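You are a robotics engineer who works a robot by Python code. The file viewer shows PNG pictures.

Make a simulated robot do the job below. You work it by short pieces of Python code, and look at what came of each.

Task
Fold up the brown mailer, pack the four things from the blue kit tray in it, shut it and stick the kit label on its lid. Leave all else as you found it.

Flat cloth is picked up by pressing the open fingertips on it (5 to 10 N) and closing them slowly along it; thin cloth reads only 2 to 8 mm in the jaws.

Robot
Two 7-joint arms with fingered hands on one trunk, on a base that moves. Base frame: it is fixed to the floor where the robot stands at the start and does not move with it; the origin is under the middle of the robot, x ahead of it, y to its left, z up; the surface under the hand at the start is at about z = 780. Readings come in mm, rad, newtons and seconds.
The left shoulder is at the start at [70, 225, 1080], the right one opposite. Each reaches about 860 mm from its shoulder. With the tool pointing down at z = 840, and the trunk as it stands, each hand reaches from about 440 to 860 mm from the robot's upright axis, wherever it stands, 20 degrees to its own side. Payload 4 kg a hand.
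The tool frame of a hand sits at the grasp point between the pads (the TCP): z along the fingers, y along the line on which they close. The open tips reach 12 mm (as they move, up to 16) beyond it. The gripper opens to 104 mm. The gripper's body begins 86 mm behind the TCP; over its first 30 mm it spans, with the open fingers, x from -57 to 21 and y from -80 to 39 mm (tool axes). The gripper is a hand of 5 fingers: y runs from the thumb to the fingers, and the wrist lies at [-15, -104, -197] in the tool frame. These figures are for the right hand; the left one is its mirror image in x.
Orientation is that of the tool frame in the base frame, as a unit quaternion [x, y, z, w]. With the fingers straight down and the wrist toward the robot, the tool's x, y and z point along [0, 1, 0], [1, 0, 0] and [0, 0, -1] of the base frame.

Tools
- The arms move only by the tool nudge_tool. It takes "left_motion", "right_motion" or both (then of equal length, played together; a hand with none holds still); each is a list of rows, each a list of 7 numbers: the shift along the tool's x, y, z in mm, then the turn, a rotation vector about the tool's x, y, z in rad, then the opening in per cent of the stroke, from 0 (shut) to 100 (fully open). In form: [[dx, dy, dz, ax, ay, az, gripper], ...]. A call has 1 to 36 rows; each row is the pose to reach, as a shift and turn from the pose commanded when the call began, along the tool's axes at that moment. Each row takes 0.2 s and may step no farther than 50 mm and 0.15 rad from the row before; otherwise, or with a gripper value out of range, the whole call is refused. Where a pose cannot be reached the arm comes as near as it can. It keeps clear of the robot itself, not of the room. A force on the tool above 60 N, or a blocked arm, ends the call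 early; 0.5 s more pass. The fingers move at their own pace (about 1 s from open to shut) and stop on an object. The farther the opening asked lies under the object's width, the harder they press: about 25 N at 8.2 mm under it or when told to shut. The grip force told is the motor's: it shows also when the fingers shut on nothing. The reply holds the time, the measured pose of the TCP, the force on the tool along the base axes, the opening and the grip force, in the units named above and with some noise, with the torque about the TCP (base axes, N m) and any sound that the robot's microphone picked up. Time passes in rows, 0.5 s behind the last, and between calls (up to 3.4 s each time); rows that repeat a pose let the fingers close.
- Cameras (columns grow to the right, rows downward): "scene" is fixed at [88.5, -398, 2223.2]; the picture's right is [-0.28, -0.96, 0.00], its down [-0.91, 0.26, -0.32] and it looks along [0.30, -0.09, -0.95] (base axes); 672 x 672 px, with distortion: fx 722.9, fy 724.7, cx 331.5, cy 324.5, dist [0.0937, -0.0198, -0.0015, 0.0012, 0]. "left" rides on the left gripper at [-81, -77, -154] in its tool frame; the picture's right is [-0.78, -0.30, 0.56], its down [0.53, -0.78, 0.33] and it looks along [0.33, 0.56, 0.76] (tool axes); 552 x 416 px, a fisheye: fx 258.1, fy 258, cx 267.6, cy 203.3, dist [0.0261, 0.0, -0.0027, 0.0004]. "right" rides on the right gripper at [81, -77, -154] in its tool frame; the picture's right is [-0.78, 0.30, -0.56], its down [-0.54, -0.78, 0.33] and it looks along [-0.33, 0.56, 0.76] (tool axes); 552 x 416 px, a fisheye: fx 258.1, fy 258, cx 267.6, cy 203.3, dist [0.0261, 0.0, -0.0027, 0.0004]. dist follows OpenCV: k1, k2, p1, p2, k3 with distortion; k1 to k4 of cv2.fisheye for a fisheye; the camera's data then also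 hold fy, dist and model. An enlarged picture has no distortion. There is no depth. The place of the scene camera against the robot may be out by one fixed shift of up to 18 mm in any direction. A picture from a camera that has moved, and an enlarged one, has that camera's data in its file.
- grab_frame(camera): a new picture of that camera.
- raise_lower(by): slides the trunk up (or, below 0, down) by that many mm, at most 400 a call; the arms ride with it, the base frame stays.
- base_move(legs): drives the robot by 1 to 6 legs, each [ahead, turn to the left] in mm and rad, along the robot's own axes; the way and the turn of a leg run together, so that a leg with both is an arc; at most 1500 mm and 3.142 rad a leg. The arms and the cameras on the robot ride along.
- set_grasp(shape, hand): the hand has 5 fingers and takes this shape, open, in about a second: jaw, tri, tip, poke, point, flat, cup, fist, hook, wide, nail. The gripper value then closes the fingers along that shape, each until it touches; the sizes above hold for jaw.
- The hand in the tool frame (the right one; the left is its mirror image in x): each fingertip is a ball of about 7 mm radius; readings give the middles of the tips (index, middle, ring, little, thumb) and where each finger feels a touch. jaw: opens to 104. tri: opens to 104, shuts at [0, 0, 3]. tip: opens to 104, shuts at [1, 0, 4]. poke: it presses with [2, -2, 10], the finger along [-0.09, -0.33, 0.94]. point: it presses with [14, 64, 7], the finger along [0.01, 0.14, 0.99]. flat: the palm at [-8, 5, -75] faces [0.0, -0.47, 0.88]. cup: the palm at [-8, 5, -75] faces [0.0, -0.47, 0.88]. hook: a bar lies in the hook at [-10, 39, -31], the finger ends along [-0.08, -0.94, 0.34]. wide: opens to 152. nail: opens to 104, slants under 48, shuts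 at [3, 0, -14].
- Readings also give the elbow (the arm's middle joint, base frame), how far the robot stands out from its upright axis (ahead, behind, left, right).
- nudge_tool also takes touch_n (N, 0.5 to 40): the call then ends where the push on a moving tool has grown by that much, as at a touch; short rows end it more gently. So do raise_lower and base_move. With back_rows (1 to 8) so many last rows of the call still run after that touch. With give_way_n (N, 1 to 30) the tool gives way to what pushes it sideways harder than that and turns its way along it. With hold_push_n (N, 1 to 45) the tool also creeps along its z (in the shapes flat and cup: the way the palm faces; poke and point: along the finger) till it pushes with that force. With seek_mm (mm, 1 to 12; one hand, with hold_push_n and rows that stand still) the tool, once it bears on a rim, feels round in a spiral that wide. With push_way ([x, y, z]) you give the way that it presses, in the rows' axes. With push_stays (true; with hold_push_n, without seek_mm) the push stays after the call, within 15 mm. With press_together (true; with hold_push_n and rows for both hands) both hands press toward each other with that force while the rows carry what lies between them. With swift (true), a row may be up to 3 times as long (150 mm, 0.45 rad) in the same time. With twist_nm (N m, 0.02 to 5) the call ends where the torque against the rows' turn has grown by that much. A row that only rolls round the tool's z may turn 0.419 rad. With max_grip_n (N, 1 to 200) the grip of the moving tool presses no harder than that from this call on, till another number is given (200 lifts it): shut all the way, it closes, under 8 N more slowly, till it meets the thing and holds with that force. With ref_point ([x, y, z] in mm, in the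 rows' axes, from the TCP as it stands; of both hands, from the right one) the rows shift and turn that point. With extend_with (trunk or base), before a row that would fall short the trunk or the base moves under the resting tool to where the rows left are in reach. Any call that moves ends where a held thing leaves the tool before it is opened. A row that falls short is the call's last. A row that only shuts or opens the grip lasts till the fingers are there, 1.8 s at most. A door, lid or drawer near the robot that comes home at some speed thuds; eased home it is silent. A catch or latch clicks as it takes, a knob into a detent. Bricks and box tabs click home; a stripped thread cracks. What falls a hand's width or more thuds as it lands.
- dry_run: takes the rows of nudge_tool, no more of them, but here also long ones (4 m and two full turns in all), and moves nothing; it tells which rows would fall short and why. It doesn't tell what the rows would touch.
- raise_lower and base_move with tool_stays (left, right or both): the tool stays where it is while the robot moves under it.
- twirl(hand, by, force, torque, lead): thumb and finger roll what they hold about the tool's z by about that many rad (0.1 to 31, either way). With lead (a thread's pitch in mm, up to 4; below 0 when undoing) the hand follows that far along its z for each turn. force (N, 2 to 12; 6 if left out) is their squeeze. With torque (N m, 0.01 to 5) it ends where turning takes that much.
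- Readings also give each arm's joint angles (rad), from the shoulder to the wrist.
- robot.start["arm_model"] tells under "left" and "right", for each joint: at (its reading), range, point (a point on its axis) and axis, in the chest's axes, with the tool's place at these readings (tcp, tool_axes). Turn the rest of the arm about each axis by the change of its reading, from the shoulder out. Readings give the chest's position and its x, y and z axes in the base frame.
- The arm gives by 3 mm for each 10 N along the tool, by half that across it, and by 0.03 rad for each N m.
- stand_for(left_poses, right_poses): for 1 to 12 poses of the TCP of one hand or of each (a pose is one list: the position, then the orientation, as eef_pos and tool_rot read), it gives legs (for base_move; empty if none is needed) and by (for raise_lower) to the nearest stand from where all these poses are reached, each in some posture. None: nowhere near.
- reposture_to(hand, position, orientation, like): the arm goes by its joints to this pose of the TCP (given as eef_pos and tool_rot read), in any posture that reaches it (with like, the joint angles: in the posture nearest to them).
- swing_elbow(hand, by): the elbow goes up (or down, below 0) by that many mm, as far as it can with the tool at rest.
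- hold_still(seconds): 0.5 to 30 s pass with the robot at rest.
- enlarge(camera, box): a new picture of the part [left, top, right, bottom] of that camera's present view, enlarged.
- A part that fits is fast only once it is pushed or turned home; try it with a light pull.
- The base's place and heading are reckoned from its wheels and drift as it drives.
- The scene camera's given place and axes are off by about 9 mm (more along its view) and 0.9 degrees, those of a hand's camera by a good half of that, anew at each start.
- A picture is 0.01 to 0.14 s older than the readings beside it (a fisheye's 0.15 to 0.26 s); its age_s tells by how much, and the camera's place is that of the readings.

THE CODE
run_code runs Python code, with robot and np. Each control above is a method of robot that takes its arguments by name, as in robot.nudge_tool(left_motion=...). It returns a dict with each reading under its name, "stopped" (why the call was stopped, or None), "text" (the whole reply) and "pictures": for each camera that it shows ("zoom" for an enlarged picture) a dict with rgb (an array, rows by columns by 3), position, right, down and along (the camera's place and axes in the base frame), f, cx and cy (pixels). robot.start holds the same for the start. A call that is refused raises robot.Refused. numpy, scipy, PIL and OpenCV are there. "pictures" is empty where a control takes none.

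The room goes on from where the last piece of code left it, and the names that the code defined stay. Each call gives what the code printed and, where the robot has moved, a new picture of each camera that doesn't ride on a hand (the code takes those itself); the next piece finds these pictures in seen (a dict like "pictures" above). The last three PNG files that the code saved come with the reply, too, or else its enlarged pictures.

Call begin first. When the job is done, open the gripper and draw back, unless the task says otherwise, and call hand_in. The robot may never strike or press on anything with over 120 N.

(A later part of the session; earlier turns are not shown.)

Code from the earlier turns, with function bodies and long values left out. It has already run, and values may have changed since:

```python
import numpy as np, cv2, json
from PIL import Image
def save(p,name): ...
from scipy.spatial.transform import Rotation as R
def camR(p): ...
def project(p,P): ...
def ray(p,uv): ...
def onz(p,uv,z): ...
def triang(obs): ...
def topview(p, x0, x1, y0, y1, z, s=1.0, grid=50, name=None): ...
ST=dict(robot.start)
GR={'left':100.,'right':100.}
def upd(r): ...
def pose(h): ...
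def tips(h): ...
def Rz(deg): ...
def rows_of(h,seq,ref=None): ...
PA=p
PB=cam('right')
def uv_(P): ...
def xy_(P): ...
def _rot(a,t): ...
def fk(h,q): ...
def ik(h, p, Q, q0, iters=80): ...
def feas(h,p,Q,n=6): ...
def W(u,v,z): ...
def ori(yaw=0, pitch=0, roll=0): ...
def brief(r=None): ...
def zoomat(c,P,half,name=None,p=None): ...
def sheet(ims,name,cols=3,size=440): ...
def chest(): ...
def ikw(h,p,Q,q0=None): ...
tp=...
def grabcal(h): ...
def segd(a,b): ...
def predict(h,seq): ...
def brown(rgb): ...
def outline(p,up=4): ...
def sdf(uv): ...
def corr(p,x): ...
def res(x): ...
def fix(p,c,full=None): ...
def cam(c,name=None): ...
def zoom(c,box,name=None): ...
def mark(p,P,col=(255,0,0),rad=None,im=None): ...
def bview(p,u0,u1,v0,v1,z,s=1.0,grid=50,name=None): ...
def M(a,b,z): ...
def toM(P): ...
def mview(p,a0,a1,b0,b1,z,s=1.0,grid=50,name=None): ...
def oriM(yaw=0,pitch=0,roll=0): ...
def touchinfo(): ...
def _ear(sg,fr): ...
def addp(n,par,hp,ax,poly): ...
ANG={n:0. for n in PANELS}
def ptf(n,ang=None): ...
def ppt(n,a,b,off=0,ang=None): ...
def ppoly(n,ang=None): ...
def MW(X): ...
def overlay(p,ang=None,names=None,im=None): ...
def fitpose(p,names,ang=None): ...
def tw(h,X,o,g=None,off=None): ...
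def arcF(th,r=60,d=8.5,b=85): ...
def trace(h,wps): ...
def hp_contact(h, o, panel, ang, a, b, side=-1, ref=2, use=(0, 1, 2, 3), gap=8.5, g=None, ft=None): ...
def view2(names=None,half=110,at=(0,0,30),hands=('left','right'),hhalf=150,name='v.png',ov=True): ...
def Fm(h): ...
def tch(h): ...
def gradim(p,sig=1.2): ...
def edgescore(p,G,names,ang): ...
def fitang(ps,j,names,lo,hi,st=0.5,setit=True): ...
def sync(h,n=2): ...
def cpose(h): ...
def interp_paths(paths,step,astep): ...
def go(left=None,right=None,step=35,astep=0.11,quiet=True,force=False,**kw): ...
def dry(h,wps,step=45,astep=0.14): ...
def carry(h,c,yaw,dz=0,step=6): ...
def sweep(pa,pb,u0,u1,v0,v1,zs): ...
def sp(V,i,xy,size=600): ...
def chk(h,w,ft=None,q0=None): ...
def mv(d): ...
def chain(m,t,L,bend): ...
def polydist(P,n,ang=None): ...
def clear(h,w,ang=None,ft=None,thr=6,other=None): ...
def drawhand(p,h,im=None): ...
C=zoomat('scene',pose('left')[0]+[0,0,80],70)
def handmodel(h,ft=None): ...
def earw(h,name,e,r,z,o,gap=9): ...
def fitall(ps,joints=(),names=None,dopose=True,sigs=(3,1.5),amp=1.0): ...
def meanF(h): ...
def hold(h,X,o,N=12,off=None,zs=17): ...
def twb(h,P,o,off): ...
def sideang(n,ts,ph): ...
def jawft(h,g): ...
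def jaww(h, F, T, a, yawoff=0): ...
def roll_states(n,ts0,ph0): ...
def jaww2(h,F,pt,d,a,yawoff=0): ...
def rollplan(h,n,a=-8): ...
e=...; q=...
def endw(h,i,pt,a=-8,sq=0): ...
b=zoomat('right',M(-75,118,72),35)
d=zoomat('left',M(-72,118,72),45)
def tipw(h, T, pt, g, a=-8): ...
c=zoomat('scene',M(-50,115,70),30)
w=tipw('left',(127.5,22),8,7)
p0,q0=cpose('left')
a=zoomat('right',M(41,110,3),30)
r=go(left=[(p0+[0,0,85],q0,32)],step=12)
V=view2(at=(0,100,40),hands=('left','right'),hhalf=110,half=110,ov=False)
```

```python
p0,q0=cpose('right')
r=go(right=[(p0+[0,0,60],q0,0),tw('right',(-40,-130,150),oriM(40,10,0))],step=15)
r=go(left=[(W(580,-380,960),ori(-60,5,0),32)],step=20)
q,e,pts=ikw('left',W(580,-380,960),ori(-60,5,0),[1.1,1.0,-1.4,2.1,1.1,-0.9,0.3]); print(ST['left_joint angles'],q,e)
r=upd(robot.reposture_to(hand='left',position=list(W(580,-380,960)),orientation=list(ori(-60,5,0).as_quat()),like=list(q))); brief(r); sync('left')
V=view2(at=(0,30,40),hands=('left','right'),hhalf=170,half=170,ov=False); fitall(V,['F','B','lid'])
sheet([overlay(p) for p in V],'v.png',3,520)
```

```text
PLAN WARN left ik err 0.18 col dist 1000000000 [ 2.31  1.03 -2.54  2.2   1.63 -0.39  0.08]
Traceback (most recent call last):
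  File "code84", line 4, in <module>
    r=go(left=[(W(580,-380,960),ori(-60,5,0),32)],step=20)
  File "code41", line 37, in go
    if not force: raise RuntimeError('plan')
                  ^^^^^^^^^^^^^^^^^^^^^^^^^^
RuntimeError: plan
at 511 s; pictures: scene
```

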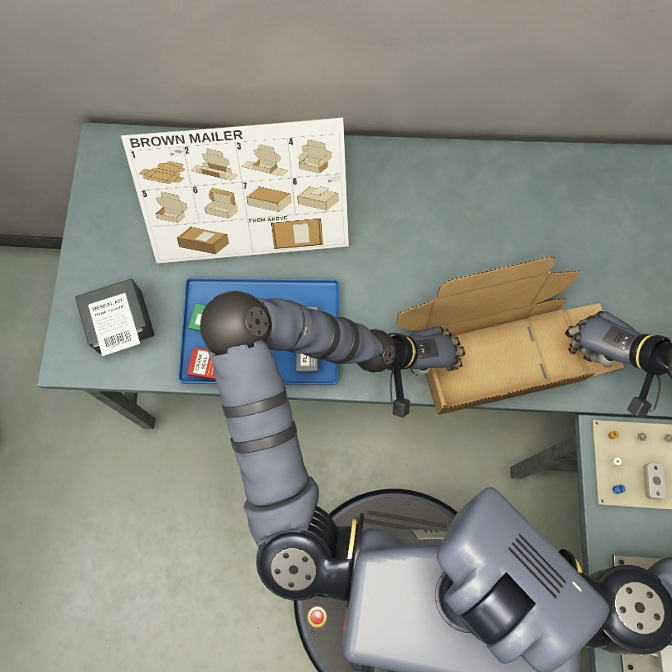

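```python
p0,q0=cpose('left')
r=go(left=[(p0+mv([0,90,50]),q0*R.from_euler('x',-12,degrees=True),32)],step=20,quiet=False)
tp=W(560,-400,950); to=ori(-65,8,0)
q,e,pts=ikw('left',tp,to,[1.1,1.0,-1.4,2.1,1.1,-0.9,0.3]); print(ST['left_joint angles'],q,e)
q0_=np.array(ST['left_joint angles']); c,C=chest()
for t in np.linspace(0,1,7):
    tp_,T,pts,_=fk('left',q0_+(q-q0_)*t); print(toM(C.apply(tp_)+c).round(),uv_(C.apply(pts[3])+c).round())
```

```text
PLAN WARN left ik err 0.021 col dist 1000000000 [ 2.13  1.06 -2.55  2.29  2.21 -0.07 -0.78]
Traceback (most recent call last):
  File "code85", line 3, in <module>
    r=go(left=[(p0+mv([0,90,50]),q0*R.from_euler('x',-12,degrees=True),32)],step=20,quiet=False)
  File "code41", line 37, in go
    if not force: raise RuntimeError('plan')
                  ^^^^^^^^^^^^^^^^^^^^^^^^^^
RuntimeError: plan
at 511 s; pictures: none, as the robot has not moved
```

```python
brief()
r=upd(robot.swing_elbow(hand='left',by=-170)); brief(r)
```

```text
L [ 554.1 -522.4  892.3] F [-0.3 -0.3 -0.2] op 31.8 gf 0.0 elb [ 493. -190. 1306.] q [ 2.08  0.44 -2.57  2.1   2.84  0.15 -1.01]
R [ 588.3 -772.9  932. ] F [ 0.3  0.2 -0.6] op 0.0 gf 0.1 elb [  258. -1048.  1154.] q [ 1.45  1.19 -1.63  1.9   1.91 -0.68 -0.61]
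  | left hand out of reach, approached as far as the arm can: row 1
L [ 554.2 -522.3  892.3] F [0.3 0.2 0.2] op 31.8 gf 0.0 elb [ 493. -190. 1306.] q [ 2.08  0.44 -2.57  2.1   2.84  0.15 -1.01]
R [ 588.5 -772.7  932. ] F [0.1 0.3 0.2] op 0.0 gf 0.1 elb [  258. -1048.  1154.] q [ 1.45  1.19 -1.63  1.9   1.91 -0.68 -0.61]
at 512 s; pictures: scene
```

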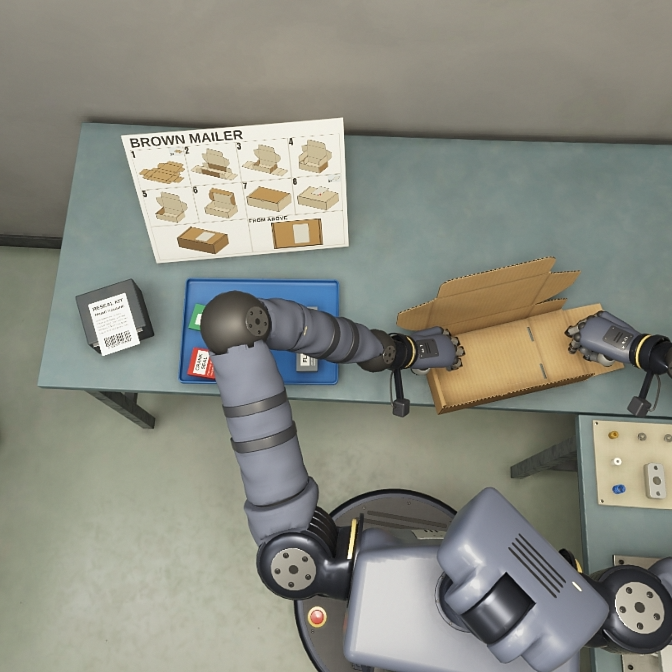

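```python
def jpath(h,q,n=9,show=True):
    q0_=np.array(ST[h+'_joint angles']); c,C=chest(); worst={}
    for t in np.linspace(0,1,n):
        tp_,T,pts,_=fk(h,q0_+(np.array(q)-q0_)*t); w=(C.apply(tp_)+c,C*R.from_matrix(T),0)
        if show: print(uv_(w[0]).round(),'elb',uv_(C.apply(pts[3])+c).round(),clear(h,w,thr=25))
tp=W(540,-400,970); to=ori(-65,8,0)
q,e,pts=ikw('left',tp,to,[1.3,1.0,-1.5,2.1,1.2,-0.9,0.3]); print(q,e); jpath('left',q)
```

```text
[ 1.36  1.26 -1.42  2.32  1.45 -0.79  0.06] 4.322667034603281e-05
[ 553. -521.  892.] elb [ 494. -191. 1307.] {}
[ 511. -547.  910.] elb [ 495. -162. 1277.] {}
[ 482. -557.  932.] elb [ 490. -134. 1249.] {}
[ 467. -554.  950.] elb [ 480. -107. 1223.] {}
[ 464. -541.  963.] elb [ 464.  -81. 1199.] {}
[ 472. -519.  970.] elb [ 444.  -57. 1179.] {}
[ 489. -488.  971.] elb [ 419.  -34. 1164.] {}
[ 513. -449.  970.] elb [ 391.  -14. 1154.] {}
[ 540. -400.  970.] elb [ 361.    4. 1150.] {}
at 512 s; pictures: none, as the robot has not moved
```

```python
r=upd(robot.reposture_to(hand='left',position=list(tp),orientation=list(to.as_quat()),like=list(q))); brief(r); sync('left')
V=view2(at=(0,30,40),hands=('left','right'),hhalf=170,half=170,ov=False); fitall(V,['F','B','lid'])
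sheet([overlay(p) for p in V],'v.png',3,520)
```

```text
L [ 540.4 -400.5  970.3] F [0.3 0.  0.8] op 31.8 gf 0.0 elb [ 361.    4. 1151.] q [ 1.36  1.26 -1.42  2.33  1.45 -0.79  0.06]
R [ 588.5 -772.5  931.9] F [ 0.3 -0.9 -0.4] op 0.0 gf 0.2 elb [  261. -1050.  1160.] q [ 1.48  1.19 -1.67  1.9   1.93 -0.67 -0.62]
pose [ 590.8 -630.5] 16.12 {'F': 89.6, 'B': 84.6, 'lid': 2.0}
at 516 s; pictures: scene, v.png
```

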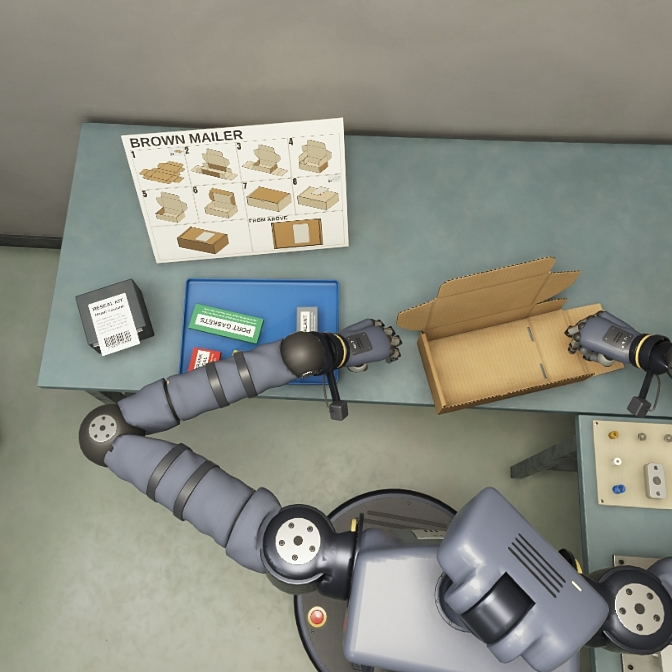

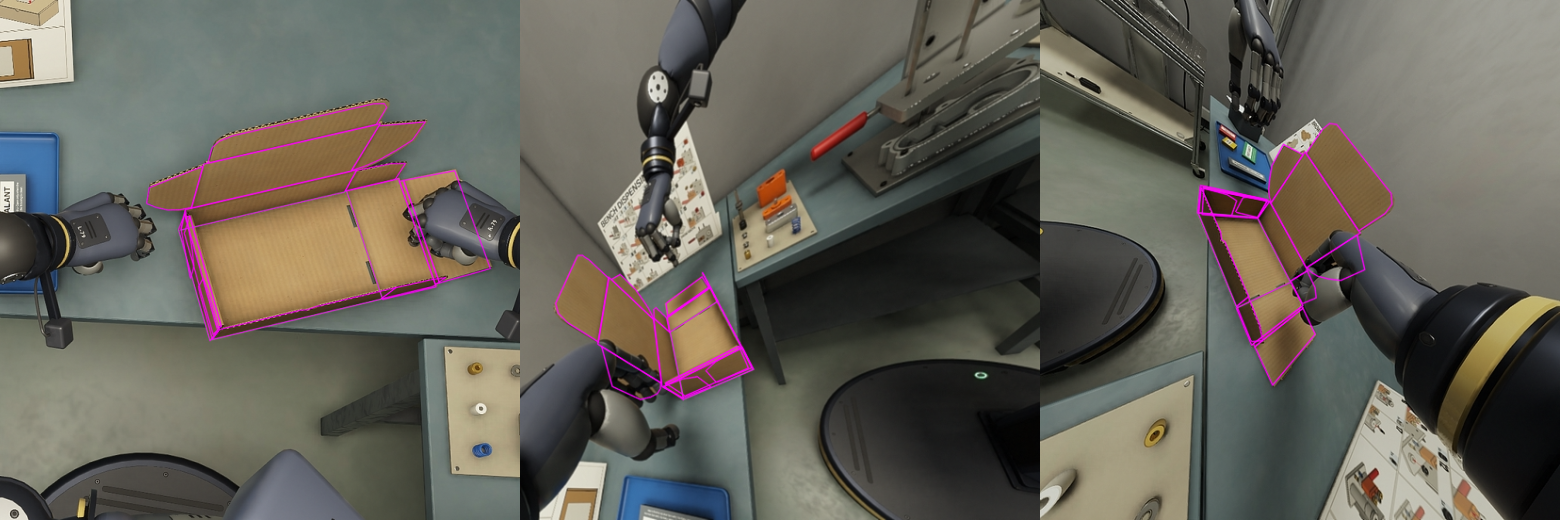

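```python
r=go(right=[(W(520,-700,930),ori(10,0,0),0)],step=20,quiet=False)
o=oriM(-90,3,0)
r=go(left=[(M(-15,117,120),o,40)],step=20)
r=go(left=[(M(-15,117,48),o,40)],step=10,touch_n=4); print(toM(tips('left')).round().tolist())
r=go(left=[(M(-15,117,48),o,g) for g in(25,12,3,0,0)],max_grip_n=15); print(meanF('left'),ST['left_opening'],ST['left_gripper_force'])
r=carry('left',[597,-570],4,dz=1.5)
V=view2(at=(0,0,40),hands=(),half=190,ov=False); fitall(V,[],amp=2,sigs=(6,3,1.5))
r=carry('left',[597,-520],-8)
V=view2(at=(0,0,40),hands=('right',),half=190,ov=False); fitall(V,[],amp=2,sigs=(6,3,1.5)); sheet([overlay(p) for p in V],'v.png',2,600); brief()
```

```text
L [ 540.4 -400.3  970. ] F [-0.9 -0.3  0.1] op 31.8 gf 0.1 elb [ 361.    4. 1151.] q [ 1.36  1.26 -1.42  2.33  1.45 -0.79  0.06]
R [ 520.7 -699.4  929.1] F [ 0.  -0.1  0.4] op 0.0 gf 0.0 elb [  315. -1025.  1156.] q [ 1.49  1.01 -1.68  2.41  0.79 -1.23  1.26]
[[-22.0, 89.0, 44.0], [-5.0, 89.0, 43.0], [11.0, 89.0, 48.0], [26.0, 87.0, 60.0], [-16.0, 145.0, 42.0]]
[-0.4  0.2  0. ] 9.6 14.7
pose [ 604.3 -566.6] 6.83 {}
pose [ 602.6 -518.3] -5.16 {}
L [ 596.6 -402.9  830.1] F [ 0.4 -0.8 -0.5] op 9.0 gf 14.7 elb [ 432.  -64. 1088.] q [ 1.15  0.92 -1.47  1.71  1.91 -0.96 -1.1 ]
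R [ 520.6 -699.7  928.8] F [-0.9 -0.3  0.3] op 0.0 gf 0.1 elb [  315. -1023.  1154.] q [ 1.48  1.01 -1.68  2.41  0.78 -1.23  1.26]
at 532 s; pictures: scene, v.png
```

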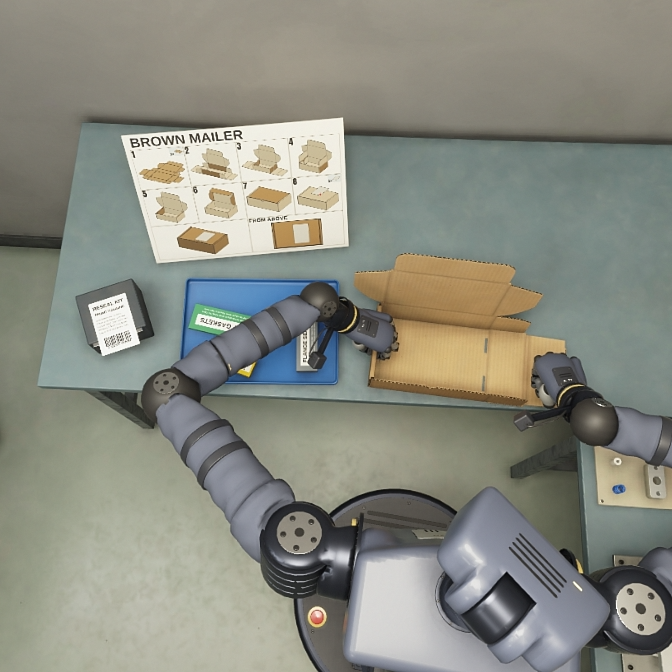

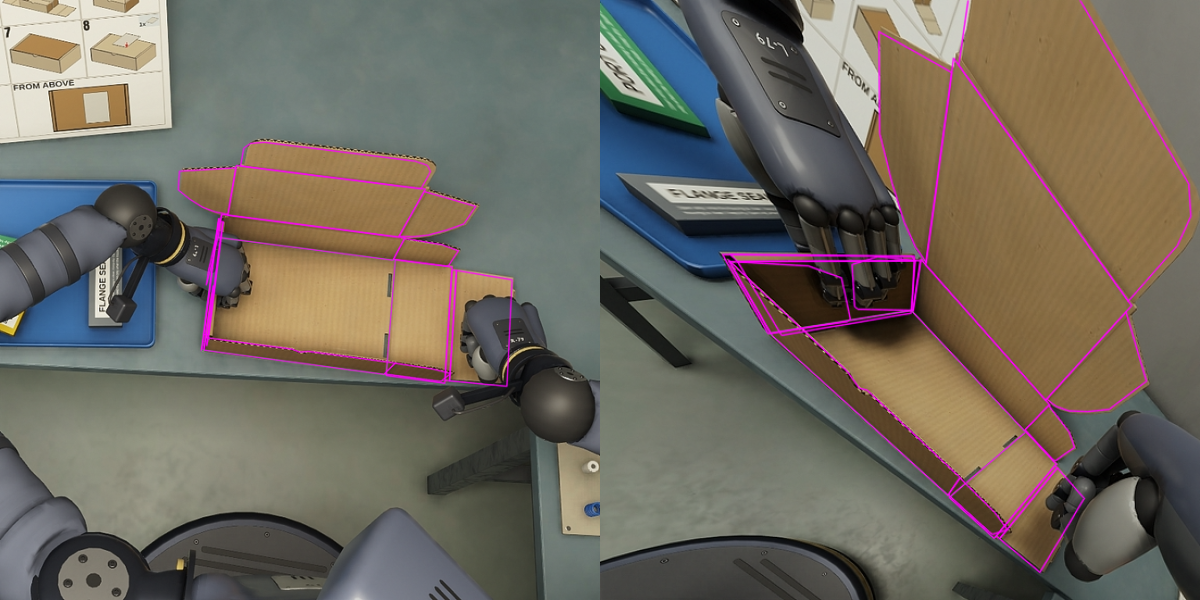

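```python
p0,q0=cpose('left')
r=go(left=[(p0,q0,15),(p0,q0,30),(p0,q0,36)]); r=go(left=[(p0+[0,0,80],q0,36)],step=15)
r=go(left=[(M(0,90,135),oriM(-60,12,0),36)],step=15)
upd(robot.set_grasp(shape='poke',hand='left')); GR['left']=0
upd(robot.set_grasp(shape='point',hand='right')); GR['right']=0; sync('left'); sync('right')
V=view2(at=(0,0,40),hands=('right',),half=190,ov=False); fitall(V,['F','B','lid'])
o=oriM(-50,14,0); w=tw('left',(5,10,9),o); print(clear('left',w,thr=12))
r=go(left=[tw('left',(5,10,100),o),tw('left',(5,10,35),o)],step=15)
hold('left',(5,10),o,13)
PBR=[(-25,62,30,106,10),(0,62,28,105,10),(30,62,28,98,8),(55,60,30,85,5),(80,57,36,70,0),(105,54,42,55,-3),(123,52,44,45,-5),(128,52,42,45,-5)]
PFR=[(-22,62,32,50,15),(0,62,28,52,14),(30,62,28,56,10),(55,60,30,62,6),(80,55,38,68,0),(105,50,45,70,-5),(126,48,48,70,-8)]
for nm,P in(('eBR',PBR),('eFR',PFR)):
  q=None
  for e,r_,z,yw,pt in P:
    w=earw('right',nm,e,r_,z,oriM(yw,pt,0)); q,er,pts=ikw('right',w[0],w[1],q); print(e,q,round(er,3),pts[3].round(),round(min(segd(pts[1],pts[3]),segd(pts[3],pts[5]))),clear('right',w,{nm:max(e,0),**({'eBR':85} if nm=='eFR' else {})}))
```

```text
pose [ 602.  -517.7] -4.91 {'F': 89.6, 'B': 83.4, 'lid': 2.7}
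{'base:i2': 0, 'table:i2': 2}
STOPPED: stopped in row 6 (left hand): the force on the tool changed by as much as was asked; the commanded pose now li
hold left [ 4.4 11.7  8.9] [ 0.2  2.7 12.5]  [[-5.2, 2.6, 10.9], -, -, -, -]
-25 [ 1.26  0.13 -1.6   0.05  2.39 -1.64 -2.09] 0.088 [ 447. -856. 1079.] 318 {}
0 [ 1.25  0.17 -1.61  0.05  2.38 -1.63 -2.09] 0.002 [ 460. -808. 1070.] 328 {'eBR:i2': 0, 'eBR:i1': 0}
30 [ 1.23  0.18 -1.61  0.05  2.4  -1.63 -2.01] 0.15 [ 457. -812. 1066.] 327 {'eBR:i2': 1, 'eBR:i1': 2}
55 [ 1.22  0.18 -1.62  0.05  2.41 -1.56 -1.83] 0.328 [ 457. -810. 1063.] 328 {'eBR:i2': 2, 'eBR:i1': 2}
80 [ 1.25  0.12 -1.68  0.05  2.39 -1.46 -1.53] 0.5 [ 462. -792. 1068.] 330 {'eBR:i2': 2, 'eBR:i1': 2}
105 [ 1.28  0.03 -1.78  0.05  2.34 -1.35 -1.18] 0.617 [ 469. -762. 1076.] 332 {'eBR:i2': 2, 'eBR:i1': 2}
123 [ 1.3  -0.06 -1.88  0.05  2.29 -1.28 -0.88] 0.658 [ 472. -734. 1082.] 332 {'eBR:i2': 2, 'eBR:i1': 2}
128 [ 1.3  -0.07 -1.9   0.05  2.31 -1.27 -0.87] 0.652 [ 471. -731. 1081.] 332 {'eBR:i2': 2, 'eBR:i1': 2}
-22 [ 1.06  1.36 -1.9   2.25  0.07 -0.21  0.93] 0.001 [  190. -1061.  1128.] 86 {}
0 [ 1.29  1.31 -2.09  2.17  0.29 -0.14  0.77] 0.002 [  213. -1059.  1138.] 110 {'eFR:i2': 1, 'eFR:i1': 3}
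30 [ 1.68  1.11 -2.44  2.06  0.58 -0.07  0.65] 0.0 [  278. -1042.  1178.] 179 {'eFR:i2': 1, 'eFR:i1': 5}
55 [ 1.73  0.98 -2.42  1.97  1.74 -0.14 -0.45] 0.001 [  318. -1023.  1192.] 217 {'eFR:i2': 2, 'eFR:i1': 4}
80 [ 1.76  0.86 -2.36  1.92  1.82 -0.3  -0.47] 0.001 [  351. -1000.  1205.] 247 {'eFR:i2': 2, 'eFR:i1': 3}
105 [ 1.85  0.72 -2.41  1.92  1.77 -0.35 -0.31] 0.001 [ 381. -970. 1232.] 277 {'eFR:i2': 1, 'eFR:i1': 1}
126 [ 1.91  0.62 -2.45  1.94  1.71 -0.35 -0.15] 0.0 [ 398. -946. 1253.] 295 {'eFR:i2': 1, 'eFR:i1': 1}
at 554 s; pictures: scene, v.png
```

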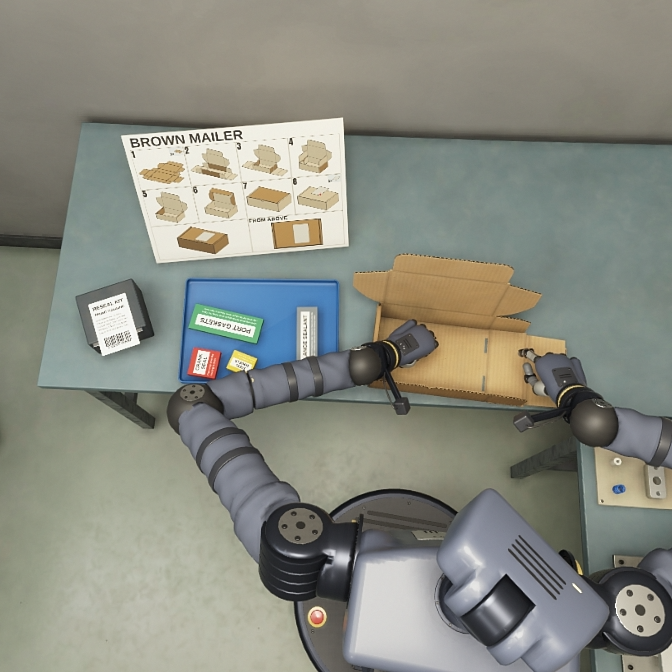

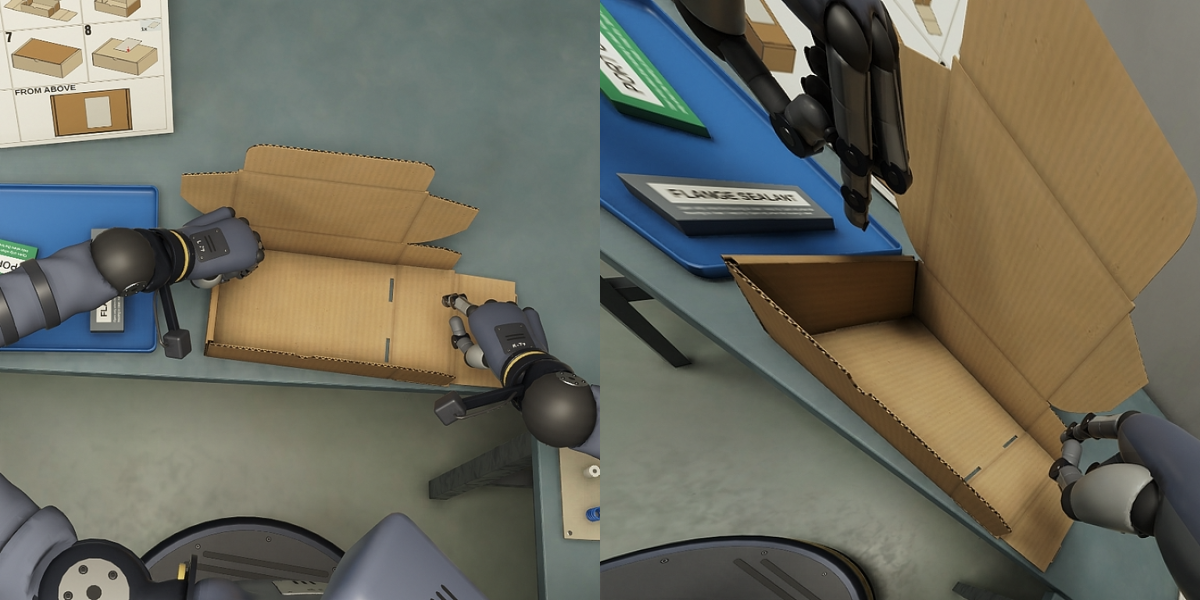

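```python
pc=cam('left'); im=mark(pc,[W(109,-1056,z) for z in(800,900,1000,1095)]); Image.fromarray(cv2.resize(im,None,fx=2,fy=2,interpolation=cv2.INTER_CUBIC)).save('a.png')
PAc=fix(PA,'right'); PBc=fix(PB,'right')
for nm,a,b in[('col top',(745,225),(660,161)),('handle',(497,262),(410,227)),('plate corner',(478,391),(402,357)),('carriage corner',(641,266),(553,214))]:
    X,e=triang([(PAc,np.array(a)/2-0.25),(PBc,np.array(b)/2-0.25)]); print(nm,uv_(X),e)
PBR=[(-22,64,30,88,10),(0,64,28,90,10),(30,62,28,88,8),(55,60,30,80,5),(80,57,36,68,0),(105,54,42,55,-3),(123,52,44,45,-5),(128,52,42,45,-5)]
PFR=[(-22,63,32,80,15),(0,63,28,80,14),(30,62,28,78,10),(55,60,30,75,6),(80,55,38,72,0),(105,50,45,70,-5),(126,48,48,70,-8)]
for nm,P in(('eBR',PBR),('eFR',PFR)):
  q=[1.3,0.7,-1.6,1.5,1.8,-0.8,-0.8]
  for e,r_,z,yw,pt in P:
    w=earw('right',nm,e,r_,z,oriM(yw,pt,0)); q,er,pts=ikw('right',w[0],w[1],q); print(e,q,round(er,3),pts[3].round(),round(min(segd(pts[1],pts[3]),segd(pts[3],pts[5]))),clear('right',w,{nm:max(e,0),**({'eBR':85} if nm=='eFR' else {})}))
```

```text
col top [   96.67 -1064.94  1091.05] [1.068757478261383, 1.0687574782614921]
handle [  281.98 -1015.81   837.43] [0.34478949414899884, 0.34478949414895727]
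plate corner [ 210.02 -883.97  758.6 ] [1.3326057473848152, 1.3326057473850659]
carriage corner [  156.74 -1010.06   979.54] [0.556979069287695, 0.5569790692874029]
-22 [ 1.16  0.53 -1.4   0.75  2.22 -1.22 -1.63] 0.001 [ 408. -915. 1062.] 289 {}
0 [ 1.15  0.6  -1.4   0.87  2.21 -1.21 -1.62] 0.0 [ 393. -936. 1063.] 275 {'eBR:i2': -2, 'eBR:i1': -2}
30 [ 1.14  0.75 -1.44  1.17  2.16 -1.07 -1.45] 0.001 [ 363. -971. 1071.] 247 {'eBR:i2': 1, 'eBR:i1': 1}
55 [ 1.17  0.86 -1.52  1.46  2.02 -0.86 -1.14] 0.002 [ 339. -996. 1088.] 223 {'eBR:i2': 2, 'eBR:i1': 2}
80 [ 1.31  0.9  -1.69  1.71  1.7  -0.69 -0.56] 0.0 [  337. -1005.  1116.] 220 {'eBR:i2': 2, 'eBR:i1': 2}
105 [ 1.4   0.86 -1.79  1.87  1.3  -0.68  0.09] 0.0 [ 351. -998. 1132.] 233 {'eBR:i2': 2, 'eBR:i1': 2}
123 [ 1.4   0.8  -1.79  1.92  1.08 -0.78  0.49] 0.001 [ 367. -985. 1131.] 247 {'eBR:i2': 2, 'eBR:i1': 2}
128 [ 1.4   0.78 -1.79  1.91  1.07 -0.78  0.49] 0.0 [ 370. -982. 1129.] 250 {'eBR:i2': 2, 'eBR:i1': 2}
-22 [ 0.92  1.23 -1.51  1.92  2.17 -0.59 -1.37] 0.0 [  221. -1050.  1099.] 111 {}
0 [ 0.94  1.19 -1.5   1.84  2.18 -0.65 -1.37] 0.0 [  234. -1046.  1094.] 123 {'eFR:i2': 0, 'eFR:i1': 0}
30 [ 1.04  1.13 -1.54  1.8   2.05 -0.66 -1.18] 0.0 [  259. -1039.  1095.] 147 {'eFR:i2': 1, 'eFR:i1': 3}
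55 [ 1.14  1.06 -1.61  1.81  1.87 -0.64 -0.92] 0.0 [  283. -1031.  1101.] 170 {'eFR:i2': 1, 'eFR:i1': 4}
80 [ 1.28  0.99 -1.7   1.87  1.63 -0.68 -0.55] 0.001 [  312. -1020.  1116.] 197 {'eFR:i2': 2, 'eFR:i1': 2}
105 [ 1.36  0.91 -1.75  1.92  1.47 -0.75 -0.27] 0.0 [  337. -1007.  1126.] 221 {'eFR:i2': 1, 'eFR:i1': 1}
126 [ 1.39  0.85 -1.76  1.94  1.41 -0.82 -0.15] 0.0 [ 355. -995. 1130.] 236 {'eFR:i2': 1, 'eFR:i1': 1}
at 554 s; pictures: a.png
```

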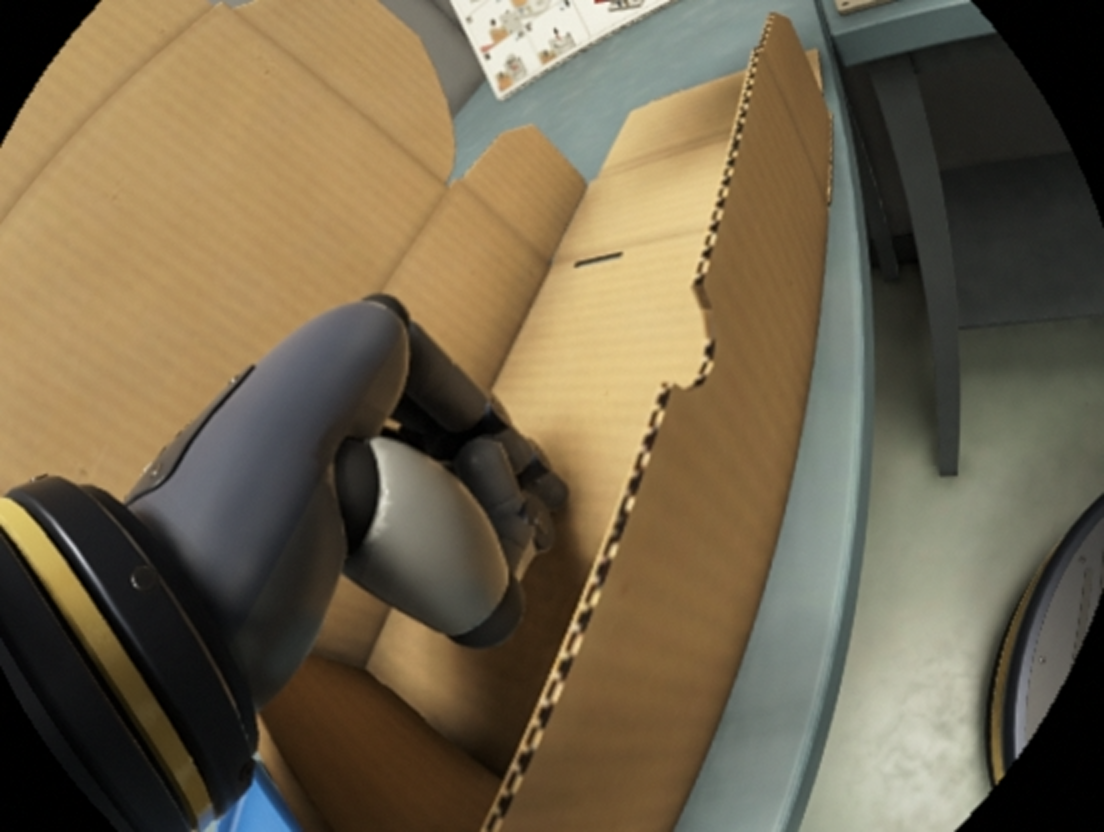

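```python
COL=np.array([100,-1062.])
def segd(a,b):
    t=np.linspace(0,1,12)[:,None]; P=a+(b-a)*t
    d1=np.min(np.sqrt(np.sum((P[:,:2]-COL)**2,1)+np.maximum(P[:,2]-1095,0)**2))
    d2=np.min(np.sqrt(np.sum((P[:,:2]-[150,-1010])**2,1)+np.maximum(P[:,2]-985,0)**2))+25
    d3=np.min(np.linalg.norm(P-[260,-1012,845],axis=1))+25
    return min(d1,d2,d3)
PBR=[(-22,64,30,90,10),(0,64,28,92,10),(30,62,28,90,8),(55,60,30,82,5),(80,57,36,68,0),(105,54,42,55,-3),(123,52,44,45,-5),(129,52,42,45,-5)]
wp0=[tw('right',(30,-190,130),oriM(45,5,0)),tw('right',(70,-225,80),oriM(75,10,0)),tw('right',(118,-222,40),oriM(88,10,0)),earw('right','eBR',*PBR[0][:3],oriM(*PBR[0][3:],0))]
print([clear('right',w) for w in wp0]); dry('right',wp0)
r=go(right=wp0,step=18,quiet=False)
for e,r_,z,yw,pt in PBR[1:]:
    r=go(right=[earw('right','eBR',e,r_,z,oriM(yw,pt,0))],step=5,astep=0.06); print(e,Fm('right'),Fm('left'),toM(tips('right'))[0].round(),tch('right'))
    if r['stopped'] or np.linalg.norm(Fm('right'))>7: break
V0=view2(at=(20,-90,40),hands=('left','right'),hhalf=130,half=130,ov=False); ANG['eBR']=122; fitall(V0,['B','eBR'],names=['B','lid','T','eBR','wR'],dopose=False); sheet([overlay(p,names=['eBR','B']) for p in V0],'v0.png',3,520)
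r=go(right=[earw('right','eBR',e,54,42,oriM(yw,0,0),gp) for e,yw,gp in((105,55,9),(85,65,10),(62,75,14))],step=6)
r=go(right=[tw('right',(10,-200,90),oriM(75,5,0))],step=12,quiet=False)
V=view2(at=(20,-80,40),hands=('left','right'),hhalf=150,half=150,ov=False); ANG['eBR']=85; fitall(V,['B','eBR','F'])
sheet([overlay(p) for p in V],'v.png',3,520)
```

```text
[{}, {}, {}, {}]
every row is in reach
  | left_touch: [[-5.6, -0.6, 10.2], -, -, -, -]
L [ 612.3 -508.6  793.2] F [ 4.6 -1.3 13. ] op 0.0 gf 0.1 elb [ 425.  -95. 1026.] q [ 0.9   0.79 -1.45  1.9   0.54 -0.55  0.59]
R [ 708.2 -764.9  796.4] F [-0.4 -0.3  0.2] op 0.2 gf 0.2 elb [ 419. -908. 1069.] q [ 1.2   0.5  -1.48  0.69  2.29 -1.24 -1.68]
0 [-0.2 -1.2 -0.6] [ 0.4 -3.  10.1] [  90. -182.   27.] 
30 [ 1.4 -0.4  0.1] [-2.5 -0.6 12. ] [  58. -179.   31.]  [[20.3, 63.8, -16.8], -, -, -, -]
55 [ 0.4 -1.6 -0.3] [-3.2  0.5 11.7] [  36. -161.   36.]  [[18.4, 70.9, 5.0], -, -, -, -]
80 [ 0.6 -2.2 -0.8] [-2.9  0.3 11.8] [  29. -140.   45.]  [[20.3, 67.0, -1.9], -, -, -, -]
105 [-0.1 -2.  -1.2] [-2.4 -0.5 11.8] [  30. -115.   48.]  [[19.8, 69.5, -3.2], -, -, -, -]
123 [-1.9 -0.9  0.3] [-1.  -0.2 11.6] [ 35. -99.  52.]  [[19.1, 69.0, -2.9], -, -, -, -]
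129 [-1.6 -2.4  0.9] [-2.2 -0.9 11.1] [ 36. -94.  49.]  [[10.7, 68.8, -2.2], -, -, -, -]
pose [ 602.  -517.7] -4.91 {'B': 87.9, 'eBR': 125.1}
  | left_touch: [[-7.1, -7.2, 7.6], -, -, -, -]
L [ 608.1 -507.   791.7] F [-4.   1.9 12.4] op 0.0 gf 0.0 elb [ 427.  -91. 1022.] q [ 0.9   0.79 -1.46  1.91  0.56 -0.56  0.58]
R [ 585.9 -784.6  865.5] F [-0.6  0.3  0.4] op 0.0 gf 0.1 elb [  296. -1035.  1150.] q [ 1.43  1.08 -1.76  1.7   2.12 -0.78 -1.06]
pose [ 597.7 -517.3] -5.1 {'B': 84.1, 'eBR': 94.3, 'F': 90.5}
at 576 s; pictures: scene, v0.png, v.png
```

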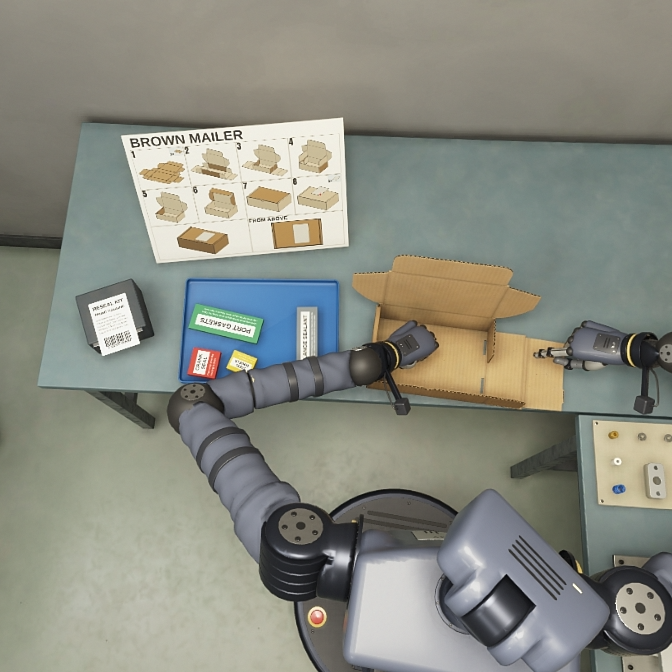

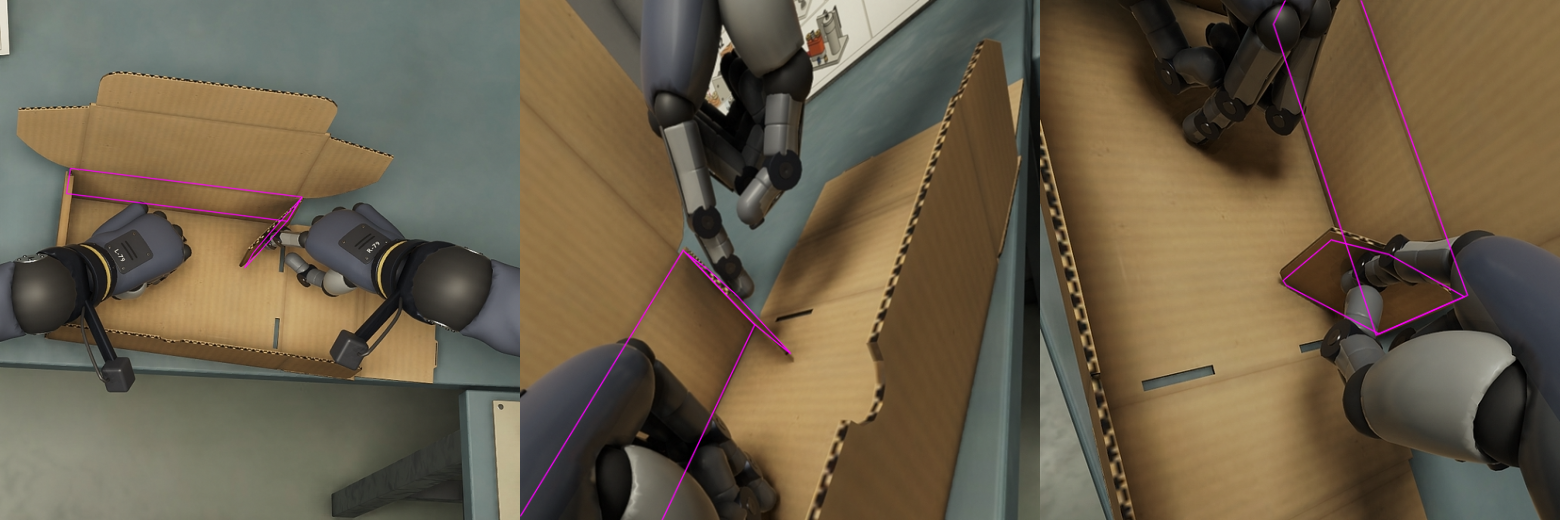

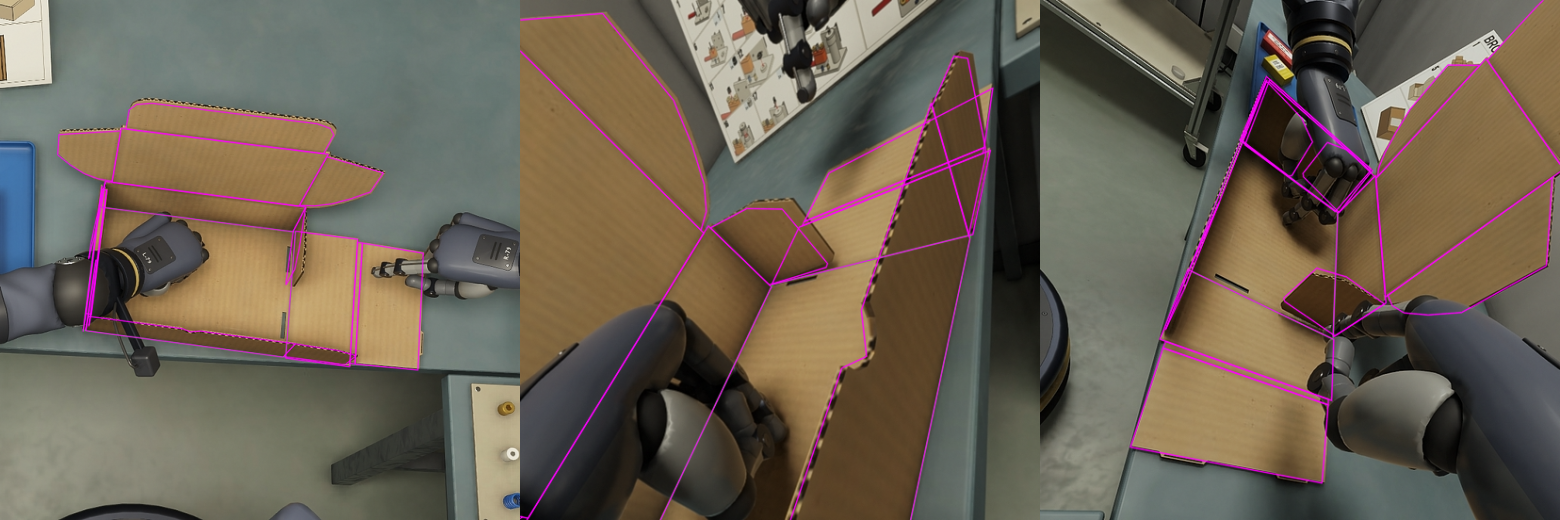

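```python
fitang(V[:2],'eBR',['eBR'],75,100)
r=upd(robot.swing_elbow(hand='right',by=90)); brief(r); sync('right')
PFR=[(-20,63,32,72,12),(0,63,28,72,12),(30,62,28,72,10),(55,60,30,72,6),(80,55,38,72,0),(105,50,45,70,-5),(124,48,48,70,-8)]
wp0=[tw('right',(-40,-215,60),oriM(75,10,0)),tw('right',(-110,-212,38),oriM(72,12,0)),earw('right','eFR',*PFR[0][:3],oriM(*PFR[0][3:],0))]
wp=wp0+[earw('right','eFR',e,r_,z,oriM(yw,pt,0)) for e,r_,z,yw,pt in PFR[1:]]
print([clear('right',w) for w in wp0]); trace('right',wp); print(predict('right',interp_paths({'right':wp},15,0.1)['right'])[:2]); dry('right',wp)
```

```text
eBR = 88.0 per view [88. 86.]
  | left_touch: [[-6.6, -6.7, 7.4], -, -, -, -]
L [ 608.5 -508.1  792.2] F [-1.7 -0.2 12.5] op 0.0 gf 0.0 elb [ 427.  -91. 1022.] q [ 0.9   0.79 -1.45  1.91  0.55 -0.56  0.58]
R [ 585.2 -783.8  865. ] F [ 0.5 -0.3 -1.3] op 0.0 gf 0.0 elb [  330. -1010.  1233.] q [ 1.92  0.91 -2.48  1.69  2.72 -0.55 -1.46]
[{}, {}, {}]
[ 558. -788.  847.] [ 1.87  1.   -2.46  1.75  2.71 -0.52 -1.54] 0.0 [  306. -1026.  1216.] [ 528. -915. 1029.]
[ 531. -793.  829.] [ 1.8   1.09 -2.44  1.8   2.71 -0.5  -1.63] 0.0 [  282. -1039.  1198.] [ 498. -927. 1005.]
[ 494. -788.  817.] [ 1.79  1.18 -2.48  1.91  2.68 -0.42 -1.65] 0.0 [  255. -1050.  1190.] [ 457. -923.  991.]
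[ 458. -783.  805.] [ 1.77  1.27 -2.52  2.01  2.64 -0.34 -1.68] 0.0 [  227. -1058.  1181.] [ 416. -920.  976.]
[ 464. -745.  800.] [ 1.71  1.16 -2.49  2.05  2.67 -0.21 -1.66] 0.0 [  262. -1048.  1180.] [ 421. -882.  971.]
[ 484. -753.  796.] [ 1.66  1.14 -2.42  1.97  2.7  -0.27 -1.68] 0.0 [  269. -1045.  1175.] [ 442. -891.  967.]
[ 516. -752.  798.] [ 1.69  1.04 -2.42  1.89  2.72 -0.28 -1.62] 0.0 [  300. -1032.  1183.] [ 476. -884.  974.]
[ 538. -738.  804.] [ 1.79  0.89 -2.51  1.86  2.73 -0.24 -1.49] 0.0 [  339. -1007.  1207.] [ 503. -858.  989.]
[ 549. -716.  819.] [ 1.88  0.75 -2.54  1.88  2.37 -0.22 -0.99] 0.0 [ 370. -978. 1235.] [ 522. -818. 1016.]
[ 547. -692.  831.] [ 1.93  0.64 -2.54  1.93  1.92 -0.24 -0.39] 0.001 [ 390. -952. 1256.] [ 524. -777. 1037.]
[ 543. -676.  838.] [ 1.97  0.56 -2.54  1.95  1.79 -0.26 -0.18] 0.0 [ 403. -931. 1271.] [ 524. -751. 1048.]
(np.float64(0.0016303351460039554), np.float64(151.8821484972367))
every row is in reach
at 579 s; pictures: scene
```

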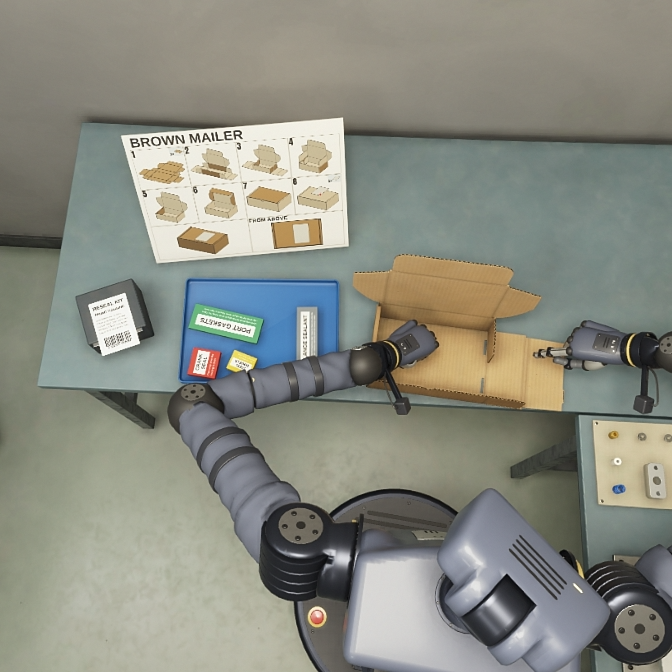

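```python
for w in wp0:
    r=go(right=[w],step=10); print(uv_(ST['right_elbow']).round(),ST['right_joint angles'])
for e,r_,z,yw,pt in PFR[1:]:
    r=go(right=[earw('right','eFR',e,r_,z,oriM(yw,pt,0))],step=5,astep=0.06); print(e,Fm('right'),Fm('left'),toM(tips('right'))[0].round(),tch('right'),uv_(ST['right_elbow']).round())
    if r['stopped'] or np.linalg.norm(Fm('right'))>7: break
V0=view2(at=(-40,-90,40),hands=('left','right'),hhalf=130,half=130,ov=False); ANG['eFR']=122; fitall(V0,['F','eFR'],names=['F','eFR','base','SR','IR']); sheet([overlay(p,names=['eFR','F']) for p in V0],'v0.png',3,520)
r=go(right=[earw('right','eFR',e,50,46,oriM(yw,0,0),gp) for e,yw,gp in((105,72,9),(85,72,10),(62,72,14))],step=6)
r=go(right=[tw('right',(0,-195,70),oriM(72,6,0))],step=12,quiet=False)
V=view2(at=(0,-80,40),hands=('left','right'),hhalf=150,half=150,ov=False); ANG['eFR']=85; fitall(V,['B','eBR','F','eFR'])
sheet([overlay(p) for p in V],'v.png',3,520)
```

```text
[  274. -1043.  1180.] [1.696, 1.133, -2.281, 1.801, 2.55, -0.536, -1.496]
PLAN WARN right ik err 0.001 col dist 137 [ 1.65  1.31 -2.36  2.01  2.47 -0.37 -1.54]
Traceback (most recent call last):
  File "code94", line 3, in <module>
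    r=go(right=[w],step=10); print(uv_(ST['right_elbow']).round(),ST['right_joint angles'])
  File "code41", line 37, in go
    if not force: raise RuntimeError('plan')
                  ^^^^^^^^^^^^^^^^^^^^^^^^^^
RuntimeError: plan
at 580 s; pictures: scene
```

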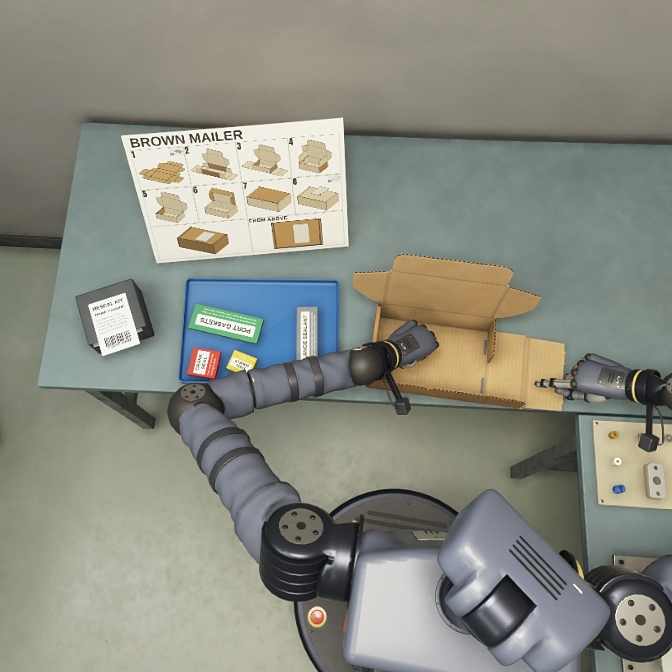

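```python
r=upd(robot.swing_elbow(hand='right',by=25)); sync('right'); print(uv_(ST['right_elbow']).round(),ST['right_joint angles'])
wp0=[tw('right',(-65,-206,45),oriM(72,10,0)),tw('right',(-96,-203,36),oriM(72,10,0)),tw('right',(-97,-182,32),oriM(72,11,0))]
print([clear('right',w) for w in wp0],predict('right',interp_paths({'right':wp0},15,0.1)['right'])[:2])
for w in wp0:
    r=go(right=[w],step=10); print(uv_(ST['right_elbow']).round(),ST['right_joint angles'])
for e,r_,z,yw,pt in PFR[1:]:
    r=go(right=[earw('right','eFR',e,r_,z,oriM(yw,pt,0))],step=5,astep=0.06); print(e,Fm('right'),Fm('left'),toM(tips('right'))[0].round(),tch('right'),uv_(ST['right_elbow']).round())
    if r['stopped'] or np.linalg.norm(Fm('right'))>7: break
V0=view2(at=(-40,-90,40),hands=('left','right'),hhalf=130,half=130,ov=False); ANG['eFR']=122; fitall(V0,['F','eFR'],names=['F','eFR','base','SR','IR']); sheet([overlay(p,names=['eFR','F']) for p in V0],'v0.png',3,520)
r=go(right=[earw('right','eFR',e,50,46,oriM(yw,0,0),gp) for e,yw,gp in((105,72,9),(85,72,10),(62,72,14))],step=6)
r=go(right=[tw('right',(0,-195,70),oriM(72,6,0))],step=12,quiet=False)
V=view2(at=(0,-80,40),hands=('left','right'),hhalf=150,half=150,ov=False); ANG['eFR']=85; fitall(V,['B','eBR','F','eFR'])
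sheet([overlay(p) for p in V],'v.png',3,520)
```

```text
[  290. -1036.  1201.] [1.791, 1.08, -2.433, 1.792, 2.723, -0.497, -1.637]
[{}, {}, {}] (np.float64(0.0014366007689876825), np.float64(179.1986987059284))
[  264. -1047.  1184.] [1.705, 1.161, -2.398, 1.906, 2.583, -0.374, -1.545]
[  241. -1055.  1175.] [1.702, 1.236, -2.423, 2.005, 2.449, -0.33, -1.47]
[  252. -1052.  1169.] [1.653, 1.199, -2.381, 2.03, 2.41, -0.274, -1.408]
0 [-0.1 -0.6 -0.6] [-0.6  0.2 10.9] [ -89. -181.   27.]  [  256. -1050.  1155.]
30 [-0.2  0.4  0.6] [-0.6  0.4 11.8] [ -56. -180.   25.]  [[10.3, 68.1, 6.2], -, -, -, -] [  277. -1041.  1149.]
55 [-1.3 -0.7  0.2] [-1.4 -0.3 12.7] [ -34. -160.   31.]  [[10.2, 69.1, 4.8], -, -, -, -] [  312. -1029.  1162.]
80 [ 0.6 -0.7 -0.9] [-2.1  3.6 13.9] [ -28. -136.   33.]  [[14.7, 68.6, -0.1], -, -, -, -] [  337. -1012.  1168.]
105 [ 1.  -1.8 -0.5] [-2.2  3.6 13.2] [ -28. -114.   44.]  [[18.9, 69.1, -4.4], -, -, -, -] [ 359. -997. 1184.]
124 [-0.4 -0.9 -0.5] [ 1.9  0.1 13.3] [ -34. -102.   48.]  [[19.7, 64.4, -16.6], -, -, -, -] [ 372. -983. 1192.]
pose [ 598.8 -519. ] -5.14 {'F': 89.2, 'eFR': 125.9}
  | left_touch: [[-5.2, 3.8, 11.0], -, -, -, -]
L [ 607.6 -505.   793. ] F [-3.5  3.4 13.9] op 0.0 gf 0.0 elb [ 430.  -92. 1023.] q [ 0.91  0.8  -1.46  1.92  0.56 -0.56  0.58]
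R [ 567.4 -778.   841.8] F [ 0.5 -0.  -0.2] op 96.0 gf 0.1 elb [  287. -1039.  1146.] q [ 1.48  1.1  -1.9   1.77  2.13 -0.64 -1.04]
pose [ 596.1 -515.5] -3.84 {'B': 84.3, 'eBR': 85.6, 'F': 90.0, 'eFR': 82.8}
at 600 s; pictures: scene, v0.png, v.png
```

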